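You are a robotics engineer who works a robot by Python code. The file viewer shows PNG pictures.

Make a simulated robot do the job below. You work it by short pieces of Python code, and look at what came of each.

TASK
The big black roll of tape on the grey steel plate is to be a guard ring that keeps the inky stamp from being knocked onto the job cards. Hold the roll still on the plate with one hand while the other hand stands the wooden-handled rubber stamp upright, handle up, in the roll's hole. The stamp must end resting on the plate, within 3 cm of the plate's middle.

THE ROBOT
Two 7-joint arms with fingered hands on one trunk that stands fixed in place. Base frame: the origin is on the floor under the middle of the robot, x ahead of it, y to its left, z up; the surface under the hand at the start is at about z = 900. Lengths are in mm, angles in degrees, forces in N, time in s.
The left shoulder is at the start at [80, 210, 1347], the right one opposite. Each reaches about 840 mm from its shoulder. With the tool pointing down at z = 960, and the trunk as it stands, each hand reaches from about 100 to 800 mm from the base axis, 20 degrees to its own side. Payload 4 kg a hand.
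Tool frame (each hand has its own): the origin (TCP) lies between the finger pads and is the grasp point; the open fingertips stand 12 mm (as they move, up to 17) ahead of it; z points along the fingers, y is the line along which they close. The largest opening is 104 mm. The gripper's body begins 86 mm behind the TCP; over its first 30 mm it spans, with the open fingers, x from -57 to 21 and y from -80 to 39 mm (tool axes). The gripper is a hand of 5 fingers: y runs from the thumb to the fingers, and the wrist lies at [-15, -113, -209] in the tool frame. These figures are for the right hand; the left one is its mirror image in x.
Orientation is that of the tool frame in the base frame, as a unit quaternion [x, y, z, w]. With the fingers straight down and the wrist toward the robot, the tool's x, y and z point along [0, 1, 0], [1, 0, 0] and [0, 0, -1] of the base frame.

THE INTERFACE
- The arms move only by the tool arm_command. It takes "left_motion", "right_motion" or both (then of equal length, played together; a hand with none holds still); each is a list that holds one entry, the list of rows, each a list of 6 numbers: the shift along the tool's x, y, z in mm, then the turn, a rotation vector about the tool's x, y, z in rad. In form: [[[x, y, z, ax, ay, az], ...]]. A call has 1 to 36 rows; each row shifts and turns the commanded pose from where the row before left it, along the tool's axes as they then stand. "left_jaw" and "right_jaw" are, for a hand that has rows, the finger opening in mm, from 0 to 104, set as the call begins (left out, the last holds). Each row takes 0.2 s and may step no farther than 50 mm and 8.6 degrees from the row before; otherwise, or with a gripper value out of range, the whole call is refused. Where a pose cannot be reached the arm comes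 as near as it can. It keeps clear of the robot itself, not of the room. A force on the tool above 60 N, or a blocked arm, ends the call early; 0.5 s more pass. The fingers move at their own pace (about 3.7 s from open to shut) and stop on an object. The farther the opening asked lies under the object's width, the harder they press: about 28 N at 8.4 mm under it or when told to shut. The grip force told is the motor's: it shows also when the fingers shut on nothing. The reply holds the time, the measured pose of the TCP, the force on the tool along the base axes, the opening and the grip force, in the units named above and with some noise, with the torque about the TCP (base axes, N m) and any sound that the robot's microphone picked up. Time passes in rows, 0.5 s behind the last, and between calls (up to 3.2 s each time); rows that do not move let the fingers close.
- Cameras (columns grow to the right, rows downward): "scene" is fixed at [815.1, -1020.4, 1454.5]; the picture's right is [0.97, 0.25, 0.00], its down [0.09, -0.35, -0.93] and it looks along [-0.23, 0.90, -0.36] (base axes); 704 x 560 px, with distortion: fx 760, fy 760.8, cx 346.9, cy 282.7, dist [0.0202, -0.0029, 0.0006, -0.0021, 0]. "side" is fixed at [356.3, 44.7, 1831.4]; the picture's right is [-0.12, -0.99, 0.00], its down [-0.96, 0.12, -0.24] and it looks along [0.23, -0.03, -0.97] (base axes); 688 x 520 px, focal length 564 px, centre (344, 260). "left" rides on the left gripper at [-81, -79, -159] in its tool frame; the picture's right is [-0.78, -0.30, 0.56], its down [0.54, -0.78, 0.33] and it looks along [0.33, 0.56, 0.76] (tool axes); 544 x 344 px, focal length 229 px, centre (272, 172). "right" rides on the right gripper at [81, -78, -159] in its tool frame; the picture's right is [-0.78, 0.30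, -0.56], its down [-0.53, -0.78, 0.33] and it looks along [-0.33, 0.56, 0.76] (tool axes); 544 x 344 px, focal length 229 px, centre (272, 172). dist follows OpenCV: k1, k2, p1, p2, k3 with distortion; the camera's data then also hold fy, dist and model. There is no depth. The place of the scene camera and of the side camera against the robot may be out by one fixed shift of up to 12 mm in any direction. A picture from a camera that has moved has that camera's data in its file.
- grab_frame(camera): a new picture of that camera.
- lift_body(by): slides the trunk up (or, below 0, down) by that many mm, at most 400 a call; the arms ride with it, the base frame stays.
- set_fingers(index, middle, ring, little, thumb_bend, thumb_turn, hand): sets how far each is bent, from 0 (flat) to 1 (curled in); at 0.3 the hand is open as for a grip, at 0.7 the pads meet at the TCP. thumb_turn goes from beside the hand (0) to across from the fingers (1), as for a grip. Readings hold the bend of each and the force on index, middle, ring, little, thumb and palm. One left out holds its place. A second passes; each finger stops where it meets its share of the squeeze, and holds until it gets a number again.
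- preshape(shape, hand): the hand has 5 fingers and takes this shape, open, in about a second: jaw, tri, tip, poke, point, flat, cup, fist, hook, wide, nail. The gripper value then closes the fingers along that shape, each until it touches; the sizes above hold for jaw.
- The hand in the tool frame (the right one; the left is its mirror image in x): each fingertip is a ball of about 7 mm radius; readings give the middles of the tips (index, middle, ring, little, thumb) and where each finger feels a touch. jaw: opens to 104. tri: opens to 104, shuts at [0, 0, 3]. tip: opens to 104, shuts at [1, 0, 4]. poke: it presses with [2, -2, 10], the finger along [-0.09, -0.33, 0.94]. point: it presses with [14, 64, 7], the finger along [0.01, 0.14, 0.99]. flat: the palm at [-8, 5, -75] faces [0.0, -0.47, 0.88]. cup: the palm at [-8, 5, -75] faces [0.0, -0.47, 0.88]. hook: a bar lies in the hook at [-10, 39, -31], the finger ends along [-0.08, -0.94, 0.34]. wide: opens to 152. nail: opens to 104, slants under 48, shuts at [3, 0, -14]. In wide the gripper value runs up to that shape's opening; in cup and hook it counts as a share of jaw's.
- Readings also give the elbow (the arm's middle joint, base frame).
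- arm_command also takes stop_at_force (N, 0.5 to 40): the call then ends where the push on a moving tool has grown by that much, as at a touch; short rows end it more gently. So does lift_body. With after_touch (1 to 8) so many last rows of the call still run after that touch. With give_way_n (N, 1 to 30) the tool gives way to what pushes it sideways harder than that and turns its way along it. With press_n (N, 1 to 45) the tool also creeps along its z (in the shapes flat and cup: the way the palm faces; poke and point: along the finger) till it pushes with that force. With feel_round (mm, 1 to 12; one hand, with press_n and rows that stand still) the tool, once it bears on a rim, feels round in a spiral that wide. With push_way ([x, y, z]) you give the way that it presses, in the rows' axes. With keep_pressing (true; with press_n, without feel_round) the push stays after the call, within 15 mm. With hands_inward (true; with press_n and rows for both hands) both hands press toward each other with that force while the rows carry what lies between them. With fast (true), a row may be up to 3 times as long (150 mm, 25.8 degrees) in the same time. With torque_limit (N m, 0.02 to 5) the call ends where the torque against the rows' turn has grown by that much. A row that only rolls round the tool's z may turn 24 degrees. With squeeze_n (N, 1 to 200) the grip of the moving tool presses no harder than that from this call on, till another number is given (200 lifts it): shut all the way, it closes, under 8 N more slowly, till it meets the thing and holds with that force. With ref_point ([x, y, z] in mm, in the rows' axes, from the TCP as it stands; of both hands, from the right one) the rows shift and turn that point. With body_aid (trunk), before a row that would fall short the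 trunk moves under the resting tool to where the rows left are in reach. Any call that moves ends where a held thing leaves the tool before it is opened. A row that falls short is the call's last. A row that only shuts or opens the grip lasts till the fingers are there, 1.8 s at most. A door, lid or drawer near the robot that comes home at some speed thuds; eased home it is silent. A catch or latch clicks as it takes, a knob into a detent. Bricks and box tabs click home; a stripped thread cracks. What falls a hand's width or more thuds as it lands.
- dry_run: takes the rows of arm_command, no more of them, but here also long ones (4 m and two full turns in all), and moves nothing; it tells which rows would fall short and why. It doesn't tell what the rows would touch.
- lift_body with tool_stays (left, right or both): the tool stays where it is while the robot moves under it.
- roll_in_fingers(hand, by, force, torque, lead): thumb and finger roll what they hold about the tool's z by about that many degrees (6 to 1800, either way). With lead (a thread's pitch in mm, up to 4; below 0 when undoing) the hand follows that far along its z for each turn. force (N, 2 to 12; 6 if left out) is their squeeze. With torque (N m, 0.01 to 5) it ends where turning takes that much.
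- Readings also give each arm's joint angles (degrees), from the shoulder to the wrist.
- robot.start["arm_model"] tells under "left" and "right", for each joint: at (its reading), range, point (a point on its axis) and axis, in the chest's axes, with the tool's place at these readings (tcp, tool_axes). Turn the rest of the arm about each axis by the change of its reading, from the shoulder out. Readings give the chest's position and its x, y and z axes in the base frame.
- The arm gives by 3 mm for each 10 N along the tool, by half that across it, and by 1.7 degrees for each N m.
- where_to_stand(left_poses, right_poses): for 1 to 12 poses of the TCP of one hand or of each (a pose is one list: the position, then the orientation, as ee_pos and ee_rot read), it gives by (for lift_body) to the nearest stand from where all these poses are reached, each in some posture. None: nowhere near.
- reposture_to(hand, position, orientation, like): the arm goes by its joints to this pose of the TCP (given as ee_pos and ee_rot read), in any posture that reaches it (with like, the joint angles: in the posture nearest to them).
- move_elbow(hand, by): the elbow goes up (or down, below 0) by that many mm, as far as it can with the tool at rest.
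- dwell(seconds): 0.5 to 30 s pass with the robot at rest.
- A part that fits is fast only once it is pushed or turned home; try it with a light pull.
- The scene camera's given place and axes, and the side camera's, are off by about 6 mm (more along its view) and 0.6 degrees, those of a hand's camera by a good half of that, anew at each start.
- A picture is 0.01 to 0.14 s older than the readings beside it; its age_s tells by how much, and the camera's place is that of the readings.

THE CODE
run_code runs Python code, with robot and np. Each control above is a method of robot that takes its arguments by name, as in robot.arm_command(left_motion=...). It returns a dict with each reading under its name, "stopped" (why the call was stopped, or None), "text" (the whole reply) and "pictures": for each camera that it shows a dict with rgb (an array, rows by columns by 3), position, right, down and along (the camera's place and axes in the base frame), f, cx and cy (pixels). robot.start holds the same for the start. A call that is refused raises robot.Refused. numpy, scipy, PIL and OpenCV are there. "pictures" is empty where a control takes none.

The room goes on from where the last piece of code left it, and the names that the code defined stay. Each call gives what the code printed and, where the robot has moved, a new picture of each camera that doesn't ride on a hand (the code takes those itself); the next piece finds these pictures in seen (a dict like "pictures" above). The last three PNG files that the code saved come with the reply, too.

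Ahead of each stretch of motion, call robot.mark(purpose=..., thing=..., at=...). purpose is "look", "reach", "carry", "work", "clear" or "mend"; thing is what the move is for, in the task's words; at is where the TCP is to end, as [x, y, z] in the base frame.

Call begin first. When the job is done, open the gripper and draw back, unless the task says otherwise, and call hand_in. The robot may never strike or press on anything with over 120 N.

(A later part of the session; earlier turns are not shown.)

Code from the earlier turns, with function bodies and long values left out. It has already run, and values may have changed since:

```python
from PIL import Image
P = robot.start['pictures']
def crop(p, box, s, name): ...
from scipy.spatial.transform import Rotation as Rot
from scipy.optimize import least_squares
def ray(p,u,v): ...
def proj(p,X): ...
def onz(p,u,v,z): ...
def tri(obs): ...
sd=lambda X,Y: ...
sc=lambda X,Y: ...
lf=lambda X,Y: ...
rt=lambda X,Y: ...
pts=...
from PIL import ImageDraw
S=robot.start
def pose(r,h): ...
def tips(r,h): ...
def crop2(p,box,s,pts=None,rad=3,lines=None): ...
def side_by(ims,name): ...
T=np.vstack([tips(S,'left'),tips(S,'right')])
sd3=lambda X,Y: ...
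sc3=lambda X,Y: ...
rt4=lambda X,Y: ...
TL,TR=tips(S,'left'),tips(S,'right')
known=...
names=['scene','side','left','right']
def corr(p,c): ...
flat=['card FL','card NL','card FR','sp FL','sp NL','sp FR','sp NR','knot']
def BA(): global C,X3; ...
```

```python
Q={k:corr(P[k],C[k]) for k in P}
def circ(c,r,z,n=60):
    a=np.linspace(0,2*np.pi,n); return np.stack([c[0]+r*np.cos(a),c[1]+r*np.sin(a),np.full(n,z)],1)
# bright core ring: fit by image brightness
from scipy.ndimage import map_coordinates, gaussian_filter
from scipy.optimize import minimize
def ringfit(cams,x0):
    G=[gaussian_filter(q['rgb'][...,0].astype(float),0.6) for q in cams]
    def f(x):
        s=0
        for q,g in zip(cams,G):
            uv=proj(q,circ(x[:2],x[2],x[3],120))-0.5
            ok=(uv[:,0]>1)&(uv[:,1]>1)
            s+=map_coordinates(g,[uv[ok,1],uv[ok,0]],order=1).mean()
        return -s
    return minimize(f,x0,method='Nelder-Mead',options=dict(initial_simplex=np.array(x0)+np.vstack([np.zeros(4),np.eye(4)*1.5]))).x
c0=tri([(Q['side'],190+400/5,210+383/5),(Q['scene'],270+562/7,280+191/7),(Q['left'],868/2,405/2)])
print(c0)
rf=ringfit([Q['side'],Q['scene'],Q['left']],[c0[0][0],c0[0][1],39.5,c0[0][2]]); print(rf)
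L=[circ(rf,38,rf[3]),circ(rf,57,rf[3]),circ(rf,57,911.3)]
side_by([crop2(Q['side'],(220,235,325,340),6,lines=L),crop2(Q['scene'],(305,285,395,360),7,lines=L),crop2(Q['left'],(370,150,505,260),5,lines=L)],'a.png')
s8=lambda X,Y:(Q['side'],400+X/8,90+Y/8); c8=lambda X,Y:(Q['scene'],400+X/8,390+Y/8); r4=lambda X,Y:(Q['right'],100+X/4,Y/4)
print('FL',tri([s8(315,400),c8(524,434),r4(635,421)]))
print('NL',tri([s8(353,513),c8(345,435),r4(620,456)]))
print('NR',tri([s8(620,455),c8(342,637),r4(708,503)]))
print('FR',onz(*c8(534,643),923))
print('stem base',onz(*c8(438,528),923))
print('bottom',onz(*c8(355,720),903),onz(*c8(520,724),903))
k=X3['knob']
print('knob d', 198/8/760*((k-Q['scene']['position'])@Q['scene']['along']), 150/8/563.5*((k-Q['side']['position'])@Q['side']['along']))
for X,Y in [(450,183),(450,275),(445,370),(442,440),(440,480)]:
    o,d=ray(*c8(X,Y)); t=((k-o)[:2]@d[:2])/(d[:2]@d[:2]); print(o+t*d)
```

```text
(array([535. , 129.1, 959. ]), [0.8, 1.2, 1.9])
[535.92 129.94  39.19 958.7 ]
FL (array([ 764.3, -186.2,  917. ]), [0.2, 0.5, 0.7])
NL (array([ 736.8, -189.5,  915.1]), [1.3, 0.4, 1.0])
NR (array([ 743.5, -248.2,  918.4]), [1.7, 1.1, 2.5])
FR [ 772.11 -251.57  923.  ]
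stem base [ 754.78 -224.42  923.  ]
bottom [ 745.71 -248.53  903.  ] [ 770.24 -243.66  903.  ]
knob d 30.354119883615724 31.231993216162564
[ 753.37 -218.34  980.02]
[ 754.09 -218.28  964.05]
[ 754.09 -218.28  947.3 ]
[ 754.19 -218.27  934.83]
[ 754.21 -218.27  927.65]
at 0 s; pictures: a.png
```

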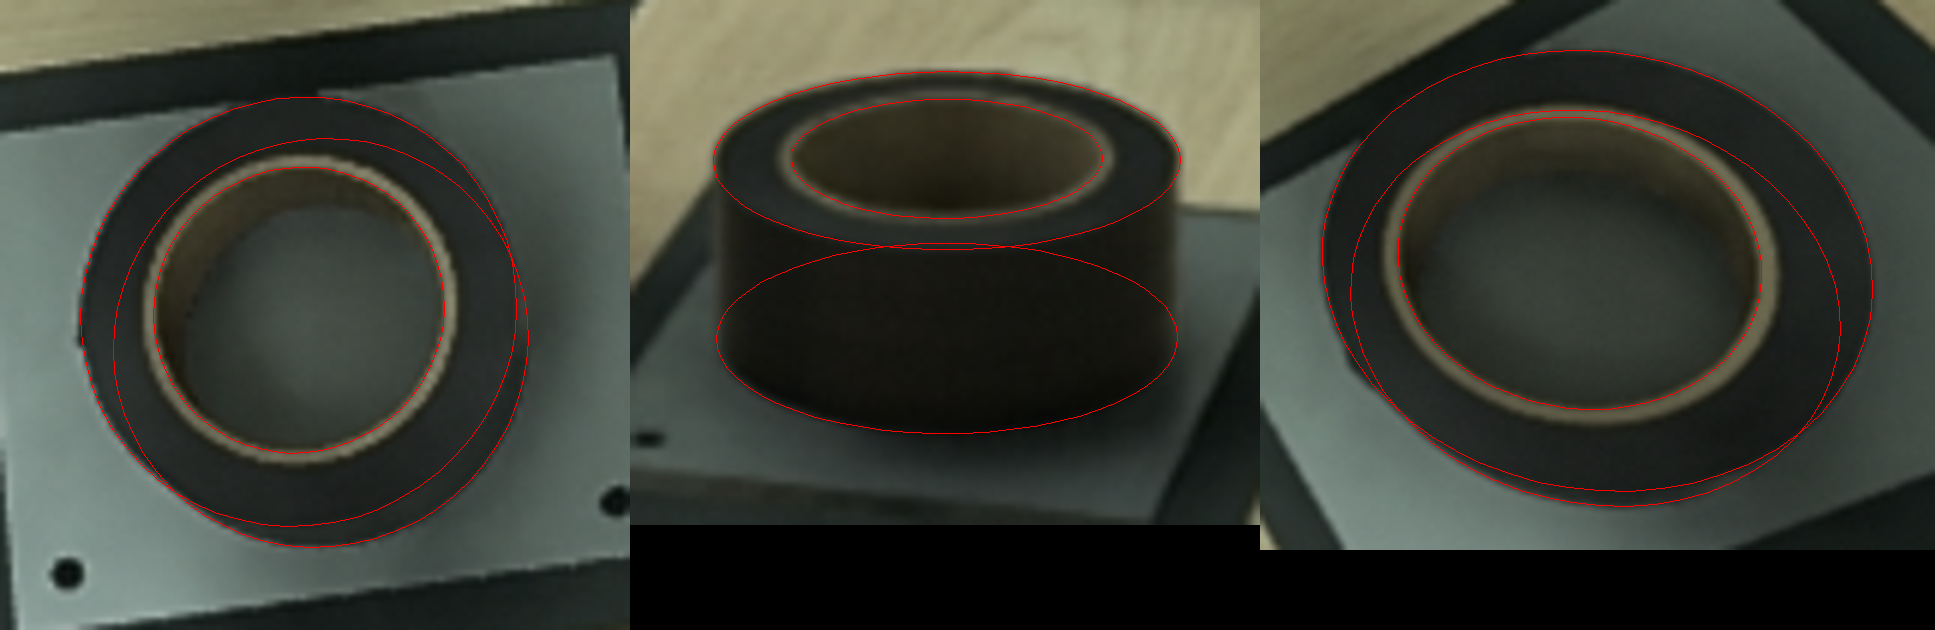

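```python
def grid_img(q,box,s,h,xpl,r=S):
    p,R=pose(r,h); L=[]
    im=crop2(q,box,s); d=ImageDraw.Draw(im)
    im2=np.clip((np.array(im)/255.)**0.6*255,0,255).astype(np.uint8); im=Image.fromarray(im2); d=ImageDraw.Draw(im)
    for y in range(-140,81,20):
        for z in range(-220,21,20):
            u,v=(proj(q,p+R.apply([xpl,y,z]))[0]-np.array(box[:2]))*s
            d.ellipse([u-1.5,v-1.5,u+1.5,v+1.5],fill=(255,0,0))
            if y%40==0 and z%40==0: d.text((u+3,v),f'{y},{z}',fill=(255,255,0))
    return im
grid_img(Q['scene'],(270,30,425,200),6,'left',-15).save('a.png')
crop(P['side'],(0,190,220,400),5,'b.png')
grid_img(Q['scene'],(60,60,285,300),4.5,'right',-50).save('c.png')
```

```text
at 0 s; pictures: a.png, b.png, c.png
```

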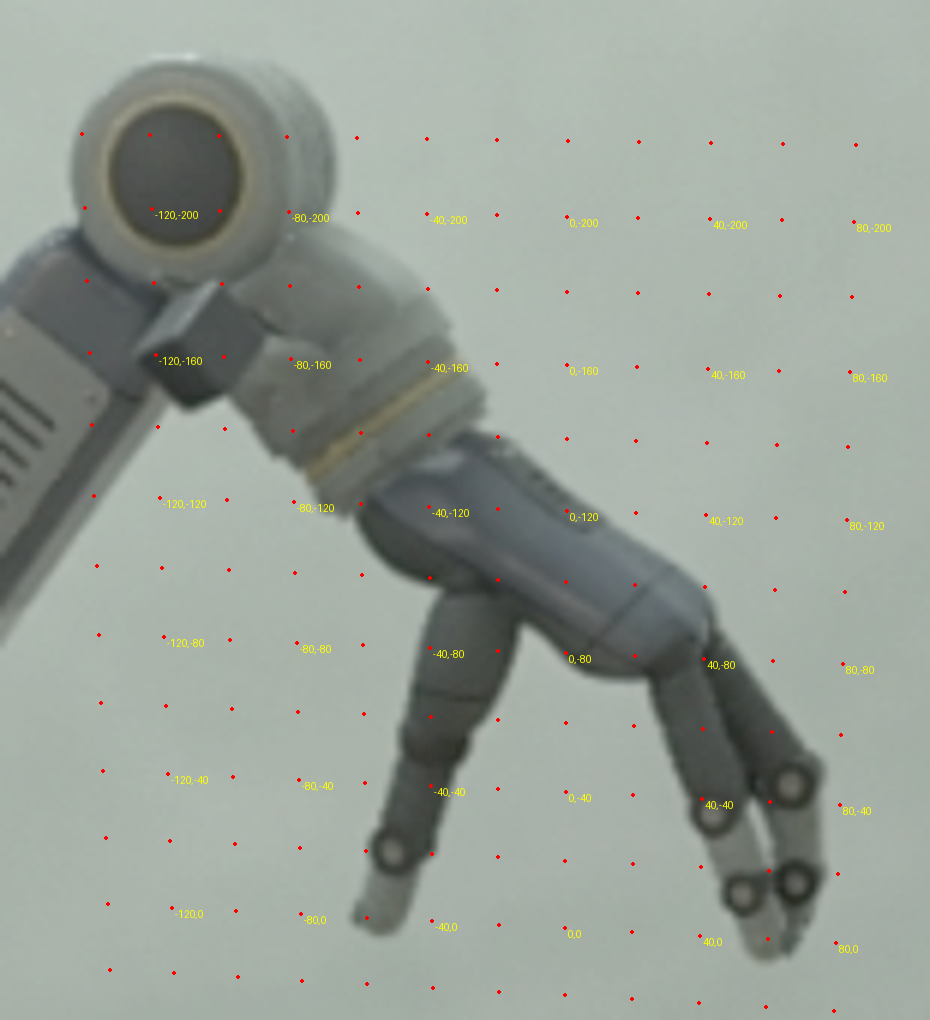

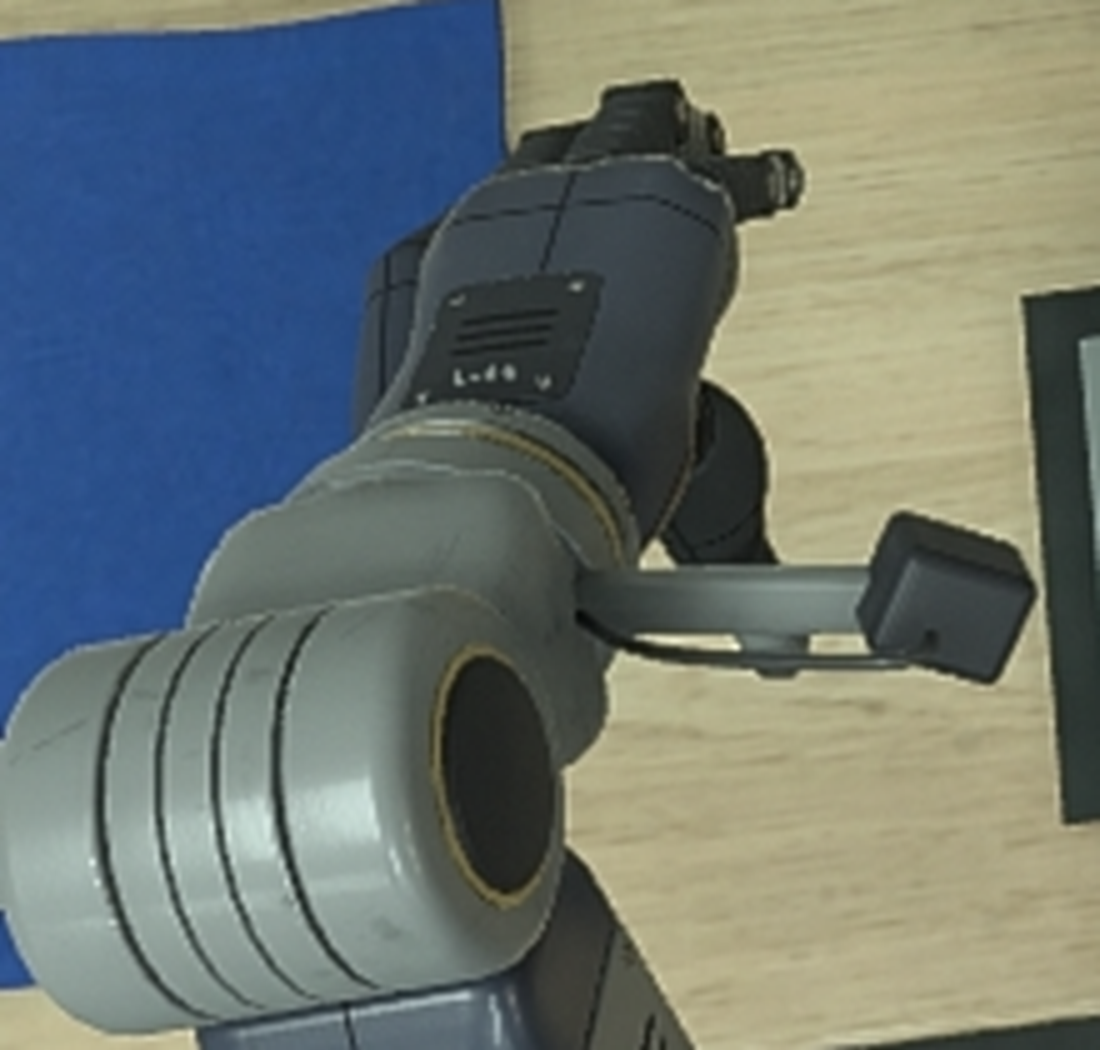

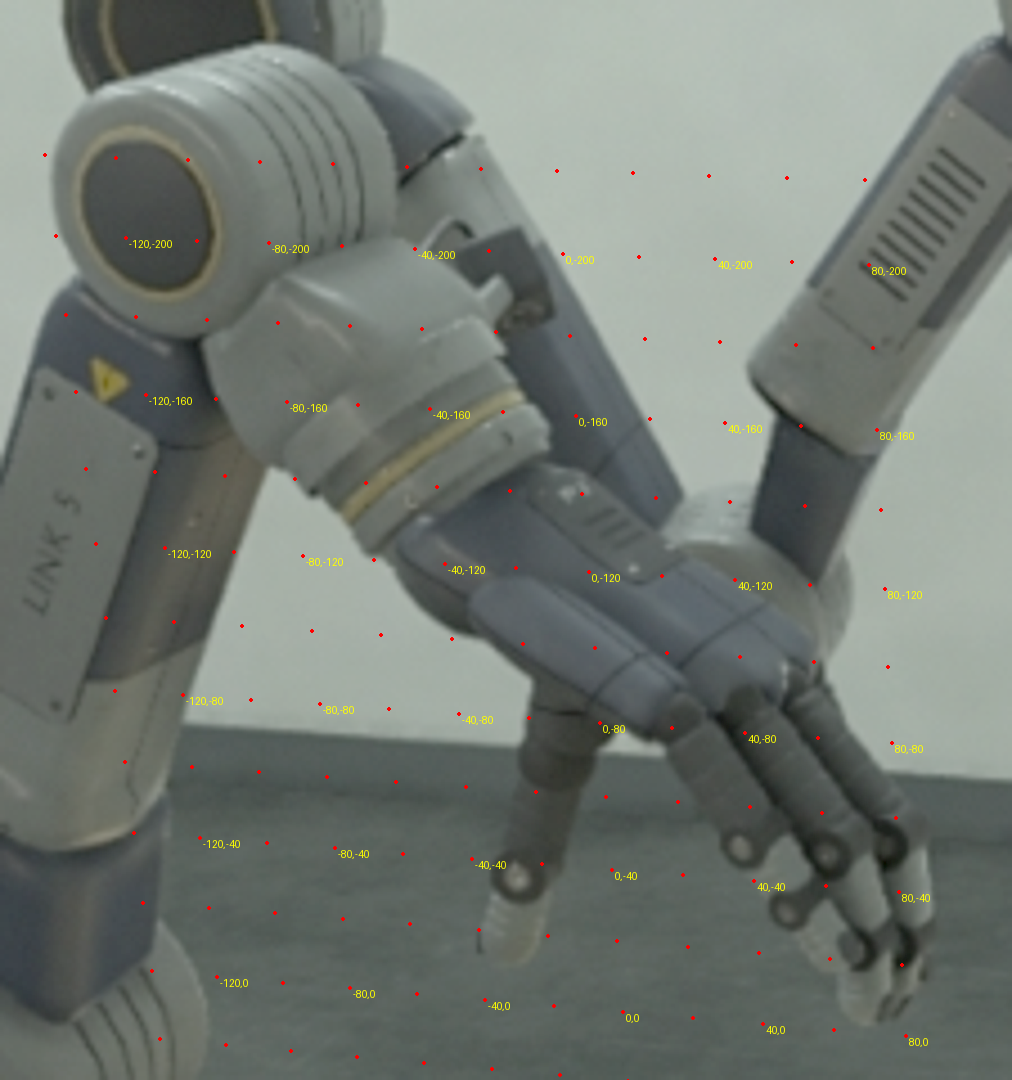

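```python
R0=Rot.from_matrix(np.array([[0,1,0],[1,0,0],[0,0,-1.]]).T)
def ori(yaw=0,tilt=0,pitch=0):
    # tilt>0: tool z leans to its right(-y at yaw 0); pitch>0: tool z leans ahead
    return Rot.from_euler('z',yaw,degrees=True)*Rot.from_euler('x',-tilt,degrees=True)*Rot.from_euler('y',-pitch,degrees=True)*R0
def spheres(caps,mirror=False):
    o=[]
    for a,b,r in caps:
        a,b=np.array(a,float),np.array(b,float); n=max(2,int(np.linalg.norm(b-a)/5)+1)
        for t in np.linspace(0,1,n): o.append([*(a+(b-a)*t),r])
    o=np.array(o)
    if mirror: o[:,0]*=-1
    return o
body=[((x*0.7-5,-45,-122),(x,25,-88),15) for x in (7,-10,-26,-42)]+[((-15,-60,-143),(-15,-113,-209),34),((-45,-113,-209),(15,-113,-209),36),((85,-82,-167),(85,-83,-168),23),((10,-75,-160),(81,-78,-163),9)]
def fing(ch,r=8.5): return [(ch[i],ch[i+1],r) for i in range(len(ch)-1)]
Rh=spheres(body+fing([(13,27,-79),(10,35,-36),(6,30,4)])+fing([(-9,30,-79),(-10,52,-36),(-11,43,-12),(-11,30,4)])+fing([(-29,27,-80),(-28,32,-35),(-28,5,-35)])+fing([(-48,22,-84),(-45,26,-40),(-43,0,-40)])+[((0,-22,-100),(0,-32,-55),14),((0,-32,-50),(0,-30,3),9)])
Lh=spheres(body+fing([(13,27,-79),(10,47,-37),(6,65,1)])+fing([(-9,30,-79),(-10,66,-44),(-11,69,-17),(-11,65,2)])+fing([(-29,27,-80),(-28,58,-43),(-28,63,-2)])+fing([(-48,22,-84),(-45,37,-48),(-43,55,-19)])+[((0,-22,-100),(0,-39,-56),14),((0,-41,-51),(0,-65,0),9)],True)
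def place(H,p,R): return np.c_[p+R.apply(H[:,:3]),H[:,3]]
from scipy.spatial.distance import cdist
def clear(A,B):
    D=cdist(A[:,:3],B[:,:3])-A[:,3:4]-B[:,3]; i,j=np.unravel_index(D.argmin(),D.shape); return D[i,j],i,j
RC=np.array([536,130.])
for th in (50,55,60,65):
  for pit in (0,10):
    s=f'tilt {th} pitch {pit}: '
    A=place(Lh,np.array([536,135,944]),ori(0,th))
    for ps in (30,45,60,75,90,105,120,135):
        B=place(Rh,np.array([536,130,972]),ori(ps,0,pit))
        s+=f'{ps}:{clear(A,B)[0]:.0f}  '
    print(s,' low',(A[:,2]-A[:,3]).min().round(0))
AM=S['arm_model']
def fk(h,q,ch=np.array(S['chest position']),CA=np.array(S['chest axes']).T):
    m=AM[h]; Rm=np.eye(3); t=np.zeros(3); J=[]
    for i in range(7):
        a=np.array(m['axis'][i]); p=np.array(m['point'][i]); J.append(ch+CA@(Rm@p+t))
        Ri=Rot.from_rotvec(a/np.linalg.norm(a)*np.radians(q[i]-m['at'][i])).as_matrix()
        t=Rm@(p-Ri@p)+t; Rm=Rm@Ri
    return ch+CA@(Rm@np.array(m['tcp'])+t), Rot.from_matrix(CA@Rm@np.array(m['tool_axes']).T), np.array(J)
def ik(h,p,R,q0=None):
    m=AM[h]; q0=np.array(m['at'] if q0 is None else q0,float); lo,hi=np.array(m['range']).T
    def f(q):
        a,b,_=fk(h,q); return np.r_[a-p,(b*R.inv()).as_rotvec()*300,(q-q0)*0.02]
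    o=least_squares(f,q0,bounds=(lo,hi)); return o.x,np.linalg.norm(o.fun[:6]),fk(h,o.x)[2][[3,5]]
for ph in (0,-20,-40):
    print('L',ph,*ik('left',np.array([536,135,944]),ori(ph,58)))
for ps in (40,60,80,100):
    print('R',ps,*ik('right',np.array([536,130,972]),ori(ps,0,0)))
for ps in (0,20,40):
    print('Rs',ps,*ik('right',np.array([754,-218,965]),ori(ps,0,0)))
```

```text
tilt 50 pitch 0: 30:1  45:-6  60:-8  75:-7  90:-3  105:2  120:-3  135:-4    low 915.0
tilt 50 pitch 10: 30:6  45:0  60:-3  75:-1  90:5  105:8  120:4  135:1    low 915.0
tilt 55 pitch 0: 30:4  45:-2  60:-4  75:-2  90:3  105:7  120:4  135:-0    low 911.0
tilt 55 pitch 10: 30:8  45:3  60:1  75:2  90:8  105:12  120:10  135:5    low 911.0
tilt 60 pitch 0: 30:6  45:1  60:-1  75:1  90:8  105:13  120:8  135:3    low 908.0
tilt 60 pitch 10: 30:10  45:6  60:5  75:5  90:11  105:14  120:13  135:9    low 908.0
tilt 65 pitch 0: 30:8  45:4  60:2  75:4  90:11  105:15  120:11  135:7    low 905.0
tilt 65 pitch 10: 30:11  45:9  60:8  75:9  90:14  105:16  120:15  135:12    low 905.0
L 0 [ 10.5   15.36  10.18  69.05  62.61 -68.   -16.7 ] 0.011213817717670738 [[ 140.51  216.56 1052.74]
 [ 422.51  320.4  1042.16]]
L -20 [  9.55  31.64  18.48  48.19  55.31 -86.88 -31.67] 0.013747916293637818 [[ 220.75  226.16 1081.9 ]
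 [ 492.76  348.04 1042.15]]
L -40 [ 13.6   53.23  20.73  12.28  42.07 -93.21 -50.38] 0.06272882189988663 [[ 304.8   255.94 1152.71]
 [ 568.17  349.96 1042.18]]
R 40 [-37.    37.91   5.02  64.42   1.91 -65.53  -8.24] 0.011749406100923421 [[ 213.91 -108.18 1098.32]
 [ 458.7    45.56 1181.25]]
R 60 [-34.02  41.42   8.22  58.99  15.12 -69.11 -35.2 ] 0.014841119226362155 [[ 230.89 -105.94 1109.18]
 [ 492.23   24.22 1181.25]]
R 80 [-32.07  48.06  12.52  48.31  22.18 -75.8  -59.78] 0.021506317139246896 [[ 256.06  -95.82 1132.24]
 [ 531.04   15.63 1181.25]]
R 100 [-30.19  57.97  17.49  31.27  21.85 -81.74 -82.19] 0.03733401500288543 [[ 288.37  -83.05 1171.97]
 [ 570.43   20.83 1181.25]]
Rs 0 [  0.13  64.21  13.18  17.72  -8.4  -44.63  -5.89] 0.06146821951327971 [[ 341.88 -207.08 1199.2 ]
 [ 640.45 -232.99 1174.26]]
Rs 20 [  5.56  72.3   21.96   2.     1.55 -42.41 -39.2 ] 1.34188036244127 [[ 359.79 -230.75 1238.4 ]
 [ 650.91 -270.61 1174.39]]
Rs 40 [  7.98  72.67  27.82   2.     7.08 -51.02 -65.09] 23.57998327516784 [[ 359.91 -240.81 1241.02]
 [ 648.71 -295.71 1177.66]]
at 0 s; pictures: none, as the robot has not moved
```

```python
for th in (45,50,55):
  for tl,pit in ((-10,0),(-20,0),(-25,0),(-20,10),(-30,0)):
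    s=f'Ltilt {th} Rtilt {tl} pitch {pit}: '
    A=place(Lh,np.array([536,136,945]),ori(0,th))
    for ps in (-15,0,15,30,45,60,75,90):
        B=place(Rh,np.array([536,132,972]),ori(ps,tl,pit))
        c,i,j=clear(A,B)
        s+=f'{ps}:{c:.0f}  '
        if ps==15: e=f'{Lh[i,:3].round()} {Rh[j,:3].round()}'
    print(s,' low',(A[:,2]-A[:,3]).min().round(0),(B[:,2]-B[:,3]).min().round(0),e)
for ps,tl,pit in ((0,-20,0),(15,-20,0),(30,-20,0),(15,-20,10)):
    print('R',ps,tl,pit,*ik('right',np.array([536,130,972]),ori(ps,tl,pit)))
for ps,tl,pit in ((0,-20,0),(-15,-20,0),(0,-20,10),(15,-20,10)):
    print('Rs',ps,tl,pit,*ik('right',np.array([754,-218,965]),ori(ps,tl,pit)))
```

```text
Ltilt 45 Rtilt -10 pitch 0: -15:-11  0:-18  15:-3  30:-4  45:-10  60:-14  75:-15  90:-9    low 918.0 958.0 [ -85.  -83. -168.] [  85.  -82. -167.]
Ltilt 45 Rtilt -20 pitch 0: -15:-6  0:6  15:4  30:-4  45:-11  60:-15  75:-14  90:-13    low 918.0 956.0 [-10.  45. -42.] [ 7. 31. -6.]
Ltilt 45 Rtilt -25 pitch 0: -15:4  0:6  15:4  30:-4  45:-10  60:-15  75:-13  90:-14    low 918.0 955.0 [-10.  47. -37.] [ 7. 31. -6.]
Ltilt 45 Rtilt -20 pitch 10: -15:-21  0:1  15:5  30:2  45:-5  60:-10  75:-11  90:-11    low 918.0 955.0 [-10.  47. -37.] [ 6. 30.  4.]
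Ltilt 45 Rtilt -30 pitch 0: -15:10  0:6  15:4  30:-4  45:-11  60:-15  75:-13  90:-15    low 918.0 955.0 [-10.  47. -37.] [ 6. 31. -1.]
Ltilt 50 Rtilt -10 pitch 0: -15:-8  0:-5  15:5  30:-1  45:-7  60:-10  75:-11  90:-6    low 916.0 958.0 [-10.  47. -37.] [ 7. 31. -6.]
Ltilt 50 Rtilt -20 pitch 0: -15:8  0:8  15:6  30:-1  45:-8  60:-12  75:-13  90:-9    low 916.0 956.0 [-10.  47. -37.] [ 6. 31. -1.]
Ltilt 50 Rtilt -25 pitch 0: -15:11  0:8  15:6  30:-2  45:-8  60:-12  75:-14  90:-12    low 916.0 955.0 [-10.  47. -37.] [ 6. 31. -1.]
Ltilt 50 Rtilt -20 pitch 10: -15:-10  0:9  15:6  30:4  45:-2  60:-6  75:-7  90:-6    low 916.0 955.0 [-10.  47. -37.] [ 6. 30.  4.]
Ltilt 50 Rtilt -30 pitch 0: -15:11  0:8  15:6  30:-2  45:-8  60:-13  75:-16  90:-14    low 916.0 955.0 [-10.  47. -37.] [ 6. 31. -1.]
Ltilt 55 Rtilt -10 pitch 0: -15:2  0:9  15:7  30:2  45:-4  60:-7  75:-6  90:-2    low 912.0 958.0 [-10.  47. -37.] [ 6. 31. -1.]
Ltilt 55 Rtilt -20 pitch 0: -15:13  0:9  15:7  30:1  45:-5  60:-8  75:-9  90:-7    low 912.0 956.0 [-10.  47. -37.] [ 6. 31. -1.]
Ltilt 55 Rtilt -25 pitch 0: -15:12  0:9  15:7  30:1  45:-6  60:-9  75:-10  90:-9    low 912.0 955.0 [-10.  47. -37.] [ 6. 31. -1.]
Ltilt 55 Rtilt -20 pitch 10: -15:5  0:11  15:8  30:6  45:1  60:-3  75:-4  90:-1    low 912.0 955.0 [-10.  47. -37.] [ 6. 30.  4.]
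Ltilt 55 Rtilt -30 pitch 0: -15:12  0:9  15:7  30:0  45:-6  60:-9  75:-11  90:-11    low 912.0 955.0 [-10.  49. -32.] [ 6. 30.  4.]
R 0 -20 0 [-42.73  31.41   9.49  71.13 -11.89 -61.31  41.32] 0.013313367248938083 [[ 180.53 -113.94 1080.93]
 [ 422.52   44.34 1163.51]]
R 15 -20 0 [-39.32  32.81  12.1   69.29   2.14 -60.95  18.05] 0.010752515461717889 [[ 190.7  -115.19 1084.52]
 [ 448.56   17.89 1163.51]]
R 30 -20 0 [-36.13  36.57  14.85  63.9   13.8  -64.46  -4.02] 0.011670851551343309 [[ 209.11 -110.65 1094.8 ]
 [ 480.55   -0.92 1163.51]]
R 15 -20 10 [-40.58  25.83   9.13  74.81  -2.93 -50.19  25.05] 0.012490393373874566 [[ 163.99 -135.15 1068.62]
 [ 413.1    16.49 1142.01]]
Rs 0 -20 0 [  8.69  70.17  27.5    2.83   6.96 -41.96 -22.77] 0.1761073780736224 [[ 354.64 -243.62 1228.81]
 [ 640.32 -303.6  1156.53]]
Rs -15 -20 0 [  1.39  59.24  22.46  24.65  -0.39 -44.31   2.02] 0.04441736147434618 [[ 328.67 -209.42 1177.93]
 [ 622.17 -271.36 1156.51]]
Rs 0 -20 10 [  2.27  55.86  27.79  27.6   14.95 -42.29 -25.84] 0.04116118522638086 [[ 318.78 -211.18 1164.25]
 [ 605.87 -295.82 1135.01]]
Rs 15 -20 10 [ 11.63  68.52  36.57   2.    16.45 -43.43 -50.14] 2.7821686326958637 [[ 350.28 -254.47 1222.45]
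 [ 628.06 -330.29 1135.69]]
at 0 s; pictures: none, as the robot has not moved
```

```python
from scipy.spatial.transform import Slerp
def rows_from(p0,R0_,poses):
    rows=[]; p,R=np.array(p0,float),R0_
    for q,Rq in poses:
        rows.append([*map(float,R.inv().apply(q-p)),*map(float,(R.inv()*Rq).as_rotvec())]); p,R=np.array(q,float),Rq
    return rows
pL,RL=pose(S,'left'); pR,RR=pose(S,'right')
phi=15
gL=np.r_[RC+13*np.array([-np.sin(np.radians(phi)),np.cos(np.radians(phi))]),945]; oL=ori(phi,52)
for tl,pit in ((-20,0),(-22,0),(-25,0),(-22,5)):
    s=f'{tl} {pit}: '
    for ps in (0,5,10,15,20,25,30):
        cl=[clear(place(Lh,gL,oL),place(Rh,np.array([536,133,z]),ori(ps,tl,pit)))[0] for z in (972,1000,1040)]
        s+=f'{ps}:{min(cl):.0f} '
    print(s)
oR0=ori(-15,-22,0); oR1=ori(15,-22,0)
r=robot.dry_run(left_motion=[rows_from(pL,RL,[(gL-oL.apply([0,0,70]),oL),(gL,oL)])]); print(r['text'])
r=robot.dry_run(right_motion=[rows_from(pR,RR,[(np.array([745,-225,1030]),oR0),(np.array([754,-218,964]),oR0),(np.array([754,-218,1040]),oR0),(np.array([536,130,1040]),oR1),(np.array([536,130,970]),oR1)])]); print(r['text'])
r=robot.dry_run(left_motion=[rows_from(pL,RL,[(gL-oL.apply([0,0,70]),oL)]+[(gL,oL)]*4)],right_motion=[rows_from(pR,RR,[(np.array([745,-225,1030]),oR0),(np.array([754,-218,964]),oR0),(np.array([754,-218,1040]),oR0),(np.array([536,130,1040]),oR1),(np.array([536,130,970]),oR1)])]); print(r['text'])
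print(robot.where_to_stand(left_poses=[[*gL,*oL.as_quat()]],right_poses=[[754,-218,964,*oR0.as_quat()],[536,130,970,*oR1.as_quat()]])['text'])
print(ik('left',gL,oL)); print(ik('right',np.array([754,-218,964]),oR0)); print(ik('right',np.array([536,130,970]),oR1))
```

```text
-20 0: 0:16 5:14 10:12 15:11 20:10 25:10 30:9 
-22 0: 0:16 5:14 10:12 15:11 20:10 25:9 30:9 
-25 0: 0:16 5:14 10:12 15:11 20:10 25:9 30:9 
-22 5: 0:13 5:15 10:13 15:12 20:11 25:10 30:9 
every row is in reach
left fingertips at the last pose, as now bent (base frame): [[589.0, 151.0, 948.0], [588.0, 160.0, 934.0], [585.0, 174.0, 923.0], [576.0, 196.0, 923.0], [475.0, 125.0, 944.0]]
every row is in reach
right fingertips at the last pose, as now bent (base frame): [[590.0, 152.0, 969.0], [595.0, 138.0, 962.0], [599.0, 121.0, 959.0], [602.0, 100.0, 971.0], [478.0, 116.0, 968.0]]
every row is in reach
left fingertips at the last pose, as now bent (base frame): [[589.0, 151.0, 948.0], [588.0, 160.0, 934.0], [585.0, 174.0, 923.0], [576.0, 196.0, 923.0], [475.0, 125.0, 944.0]]
right fingertips at the last pose, as now bent (base frame): [[590.0, 152.0, 969.0], [595.0, 138.0, 962.0], [599.0, 121.0, 959.0], [602.0, 100.0, 971.0], [478.0, 116.0, 968.0]]
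by: -200.0
(array([ 14.47,   4.94,  -0.87,  84.18,  51.94, -51.35,   0.23]), np.float64(0.011603060997336103), array([[  86.05,  210.81, 1046.63],
       [ 377.95,  281.38, 1062.  ]]))
(array([  1.85,  59.07,  23.81,  24.32,   1.72, -43.97,   0.07]), np.float64(0.04496688868268204), array([[ 328.3 , -210.97, 1177.38],
       [ 620.46, -277.76, 1152.41]]))
(array([-39.1 ,  32.27,  13.09,  69.19,   4.38, -59.93,  17.01]), np.float64(0.010693392934089437), array([[ 188.94, -116.89, 1083.18],
       [ 450.27,   11.48, 1158.41]]))
at 0 s; pictures: scene, side
```

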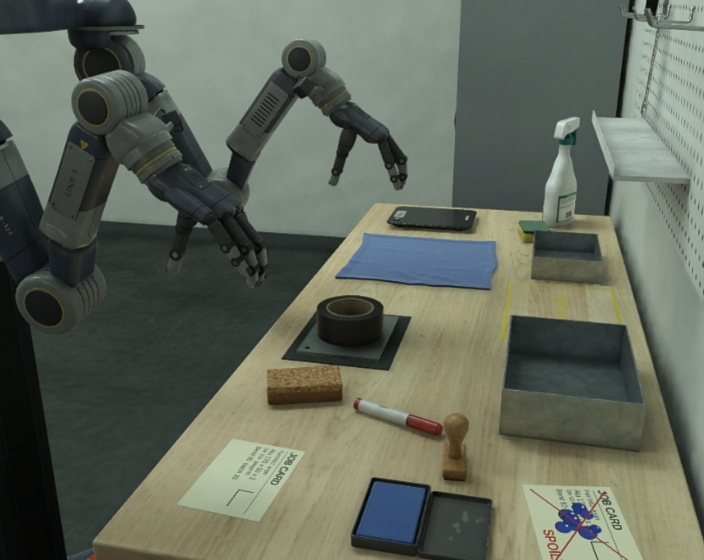

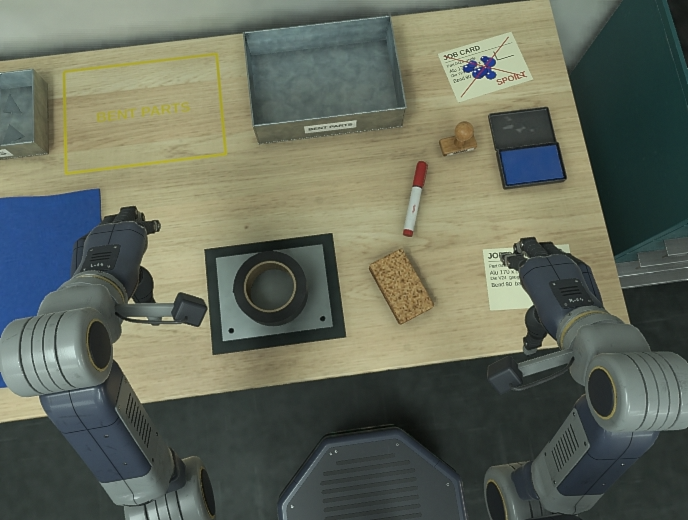

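```python
from math import comb
def ease(t): return t*t*(3-2*t)
def bez(cp,t):
    n=len(cp)-1; return sum(comb(n,i)*t**i*(1-t)**(n-i)*np.array(c,float) for i,c in enumerate(cp))
def path(cp,Ra,Rb,n,rot=(0,1)):
    ts=np.linspace(0,1,300); pts_=np.array([bez(cp,t) for t in ts])
    s=np.r_[0,np.cumsum(np.linalg.norm(np.diff(pts_,axis=0),axis=1))]; s/=s[-1]
    sl=Slerp([0,1],Rot.concatenate([Ra,Rb])); out=[]
    for k in range(1,n+1):
        e=ease(k/n); out.append((bez(cp,np.interp(e,s,ts)),sl(ease(np.clip((k/n-rot[0])/(rot[1]-rot[0]),0,1)))))
    return out
def chk(rows):
    a=np.array(rows); return len(a),np.linalg.norm(a[:,:3],axis=1).max().round(1),np.degrees(np.linalg.norm(a[:,3:],axis=1)).max().round(1)
def show(r,h):
    print('stopped:',r['stopped'])
    print('\n'.join(l for l in r['text'].split('\n') if not l.startswith('right' if h=='left' else 'left') or h=='both'))
def shot(name):
    p=robot.grab_frame(camera=name)['pictures'][name]; p['name']=name; return p
robot.mark(purpose='reach',thing='big black roll of tape',at=[float(a) for a in gL])
r=robot.preshape(shape='wide',hand='left'); show(r,'left')
preL=gL-oL.apply([0,0,60])
ps_=path([pL,pL+[-5,20,-70],preL-oL.apply([0,0,70]),preL],RL,oL,13,(0,0.95))
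rows=rows_from(pL,RL,ps_); print(chk(rows))
r=robot.arm_command(left_motion=[rows],left_jaw=134); show(r,'left'); print(preL,oL.as_quat())
rL1=r; L1=shot('left'); crop2(corr(L1,C['left']),(0,0,544,344),2.5,tips(r,'left'),lines=L).save('a.png')
```

```text
stopped: None
time_s: 0.9
left_ee_pos: [535.6, 253.2, 1148.0]
left_ee_rot: [0.707, 0.707, 0.0, 0.0]
left_force: [1.2, -0.4, -0.1]
left_moment: [0.02, 0.02, 0.01]
left_finger_gap: 150.3
left_finger_force: 0.1
left_shape: wide
left_bend: [0.15, 0.17, 0.16, 0.04, 0.0, 1.0]
left_finger forces: [0.1, 0.1, 0.1, 0.1, 0.1, 0.0]
left_fingertips: [[-5.9, 80.9, -12.8], [11.2, 81.6, -12.1], [28.2, 79.2, -13.9], [45.0, 74.0, -33.7], [0.3, -84.0, -13.2]]
left_joint angles: [14.5, 40.9, -6.4, 102.4, 9.6, -106.0, -2.6]
left_elbow: [253.0, 260.0, 1108.1]
trunk travel left (down, up): [-722.0, 118.0]
chest position: [3.6, -0.5, 1347.2]
chest axes: [[1.0, 0.0001, -0.0025], [-0.0001, 1.0, -0.0003], [0.0025, 0.0003, 1.0]]
(13, np.float64(22.1), np.float64(6.5))
stopped: None
time_s: 4.5
left_ee_pos: [519.4, 186.8, 982.5]
left_ee_rot: [0.548, 0.713, -0.266, 0.347]
left_force: [0.3, -0.1, -1.5]
left_moment: [-0.01, 0.01, -0.01]
left_finger_gap: 134.2
left_finger_force: 0.0
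left_shape: wide
left_bend: [0.22, 0.22, 0.19, 0.11, 0.0, 1.0]
left_finger forces: [0.0, 0.0, 0.0, 0.0, 0.0, 0.1]
left_fingertips: [[-6.0, 73.6, -6.9], [10.9, 74.0, -5.6], [28.2, 74.8, -8.8], [42.9, 70.9, -30.2], [0.1, -73.2, -7.1]]
left_joint angles: [12.9, 5.7, 10.2, 91.2, 51.3, -63.7, 0.2]
left_elbow: [89.4, 207.9, 1046.2]
left joints allow a turn about the tool's z of: [150.0, -100.0]
trunk travel left (down, up): [-722.0, 118.0]
chest position: [1.9, -0.5, 1345.3]
chest axes: [[1.0, 0.0, -0.002], [0.0, 1.0, -0.0002], [0.002, 0.0002, 1.0]]
[520.4  188.23 981.94] [ 0.55  0.71 -0.27  0.35]
at 4 s; pictures: scene, side, a.png
```

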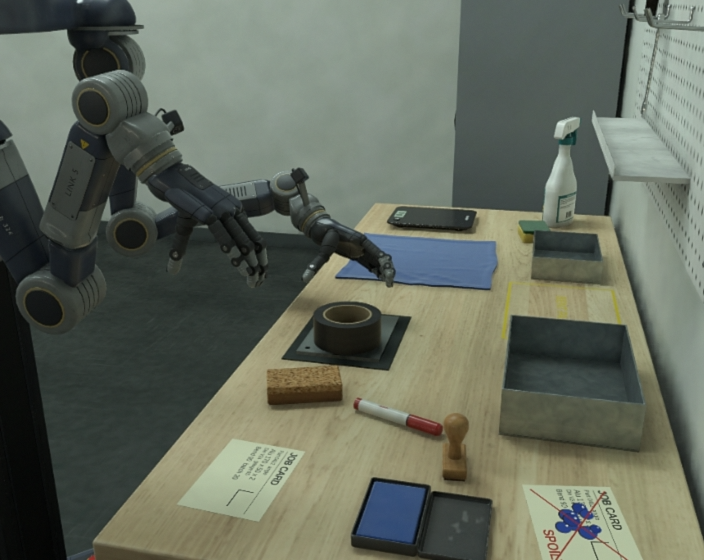

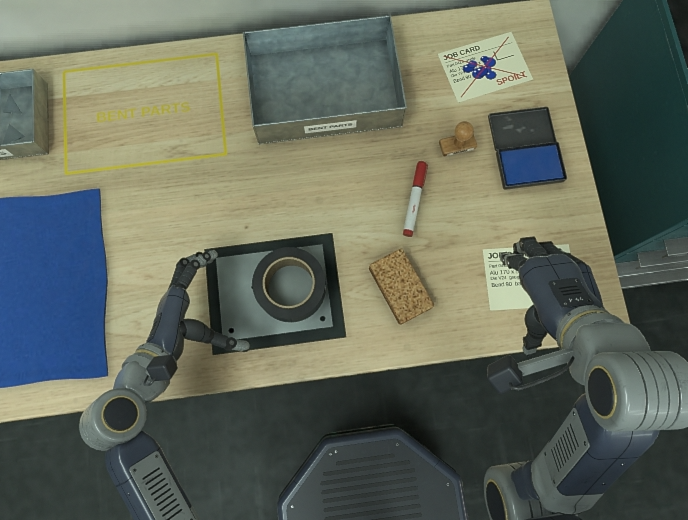

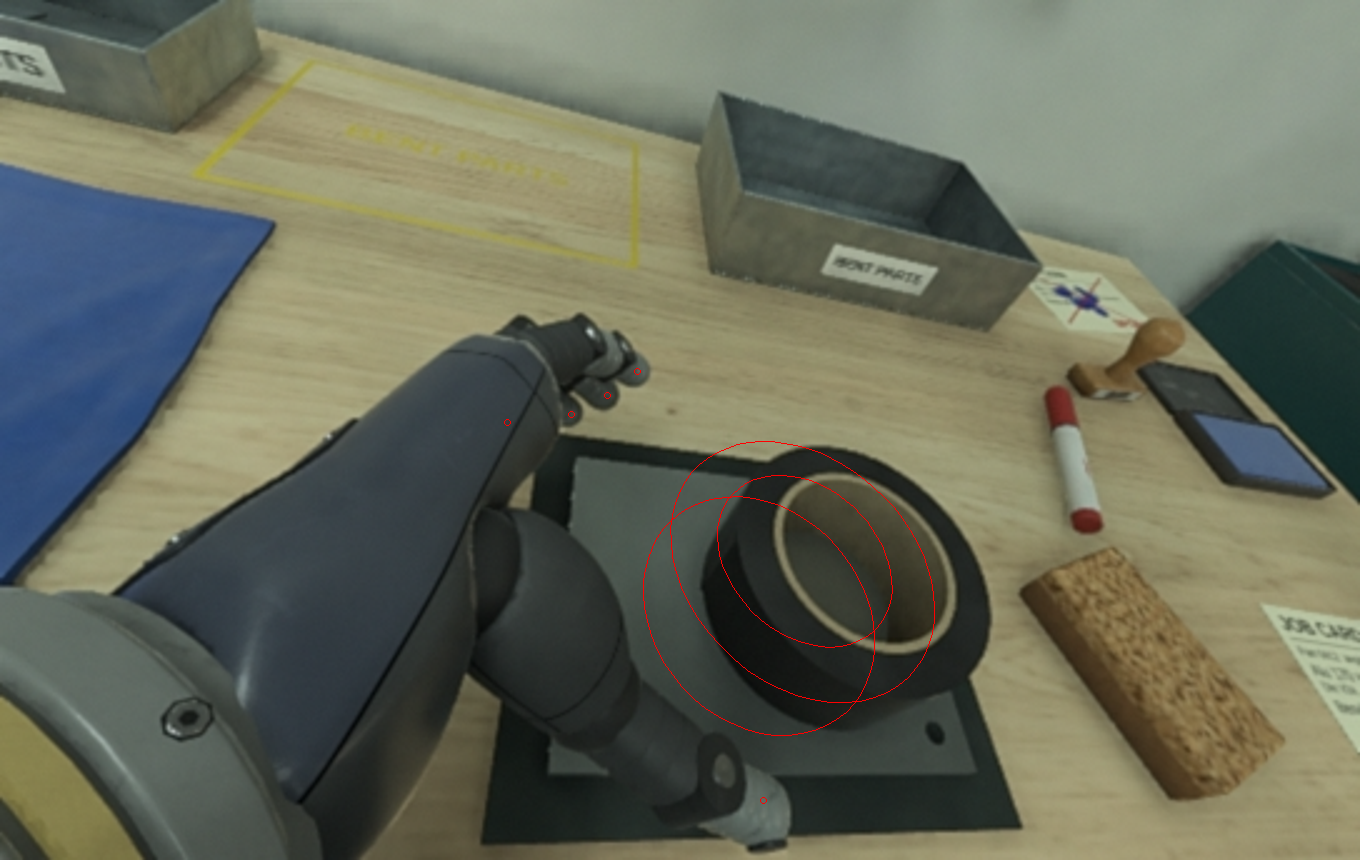

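```python
def cq(p,n): return corr(p,C[n])
A1=[cq(seen['side'],'side'),cq(seen['scene'],'scene'),cq(L1,'left')]
print(ringfit(A1,[538,102,39.2,958.7]))
r=robot.grab_frame(camera='left'); print(r['text'][:300])
L2=r['pictures']['left']; L2['name']='left'
sd2=shot('side'); sc2=shot('scene')
A2=[cq(sd2,'side'),cq(sc2,'scene'),cq(L2,'left')]
rf2=ringfit(A2,[538,102,39.2,958.7]); print(rf2)
pl=np.array([X3[k] for k in ('pl FR','pl NR','pl NL','pl FL','pl FR')])
L=[circ(rf2,38,rf2[3]),circ(rf2,57,rf2[3]),circ(rf2,57,911.3),pl]
side_by([crop2(A2[0],(160,220,360,370),4,tips(rL1,'left'),lines=L),crop2(A2[1],(270,220,420,380),5,tips(rL1,'left'),lines=L)],'a.png')
crop2(A2[2],(180,100,544,344),4,None).save('b.png')
print(rL1['text'])
```

```text
[538.41 100.81  39.2  958.05]
taken
[538.41 100.8   39.19 958.05]
time_s: 4.5
left_ee_pos: [519.4, 186.8, 982.5]
left_ee_rot: [0.548, 0.713, -0.266, 0.347]
left_force: [0.3, -0.1, -1.5]
left_moment: [-0.01, 0.01, -0.01]
left_finger_gap: 134.2
left_finger_force: 0.0
left_shape: wide
left_bend: [0.22, 0.22, 0.19, 0.11, 0.0, 1.0]
left_finger forces: [0.0, 0.0, 0.0, 0.0, 0.0, 0.1]
left_fingertips: [[-6.0, 73.6, -6.9], [10.9, 74.0, -5.6], [28.2, 74.8, -8.8], [42.9, 70.9, -30.2], [0.1, -73.2, -7.1]]
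left_joint angles: [12.9, 5.7, 10.2, 91.2, 51.3, -63.7, 0.2]
left_elbow: [89.4, 207.9, 1046.2]
right_ee_pos: [439.7, -197.5, 1130.7]
right_ee_rot: [0.708, 0.706, 0.0, 0.0]
right_force: [-0.4, -0.7, -0.3]
right_moment: [-0.03, 0.0, 0.02]
right_finger_gap: 103.8
right_finger_force: 0.0
right_shape: jaw
right_bend: [0.3, 0.3, 0.3, 0.3, 0.3, 0.97]
right_finger forces: [0.0, 0.0, 0.0, 0.1, 0.0, 0.0]
right_fingertips: [[6.1, 58.2, 3.1], [-10.8, 58.8, 4.0], [-27.4, 59.2, 0.3], [-42.8, 56.5, -19.6], [0.1, -58.6, 1.8]]
right_joint angles: [-13.2, 27.2, 15.6, 124.4, -5.7, -113.4, -7.1]
right_elbow: [194.3, -178.3, 1071.9]
left joints allow a turn about the tool's z of: [150.0, -100.0]
trunk travel left (down, up): [-722.0, 118.0]
chest position: [1.9, -0.5, 1345.3]
chest axes: [[1.0, 0.0, -0.002], [0.0, 1.0, -0.0002], [0.002, 0.0002, 1.0]]
at 4 s; pictures: a.png, b.png
```

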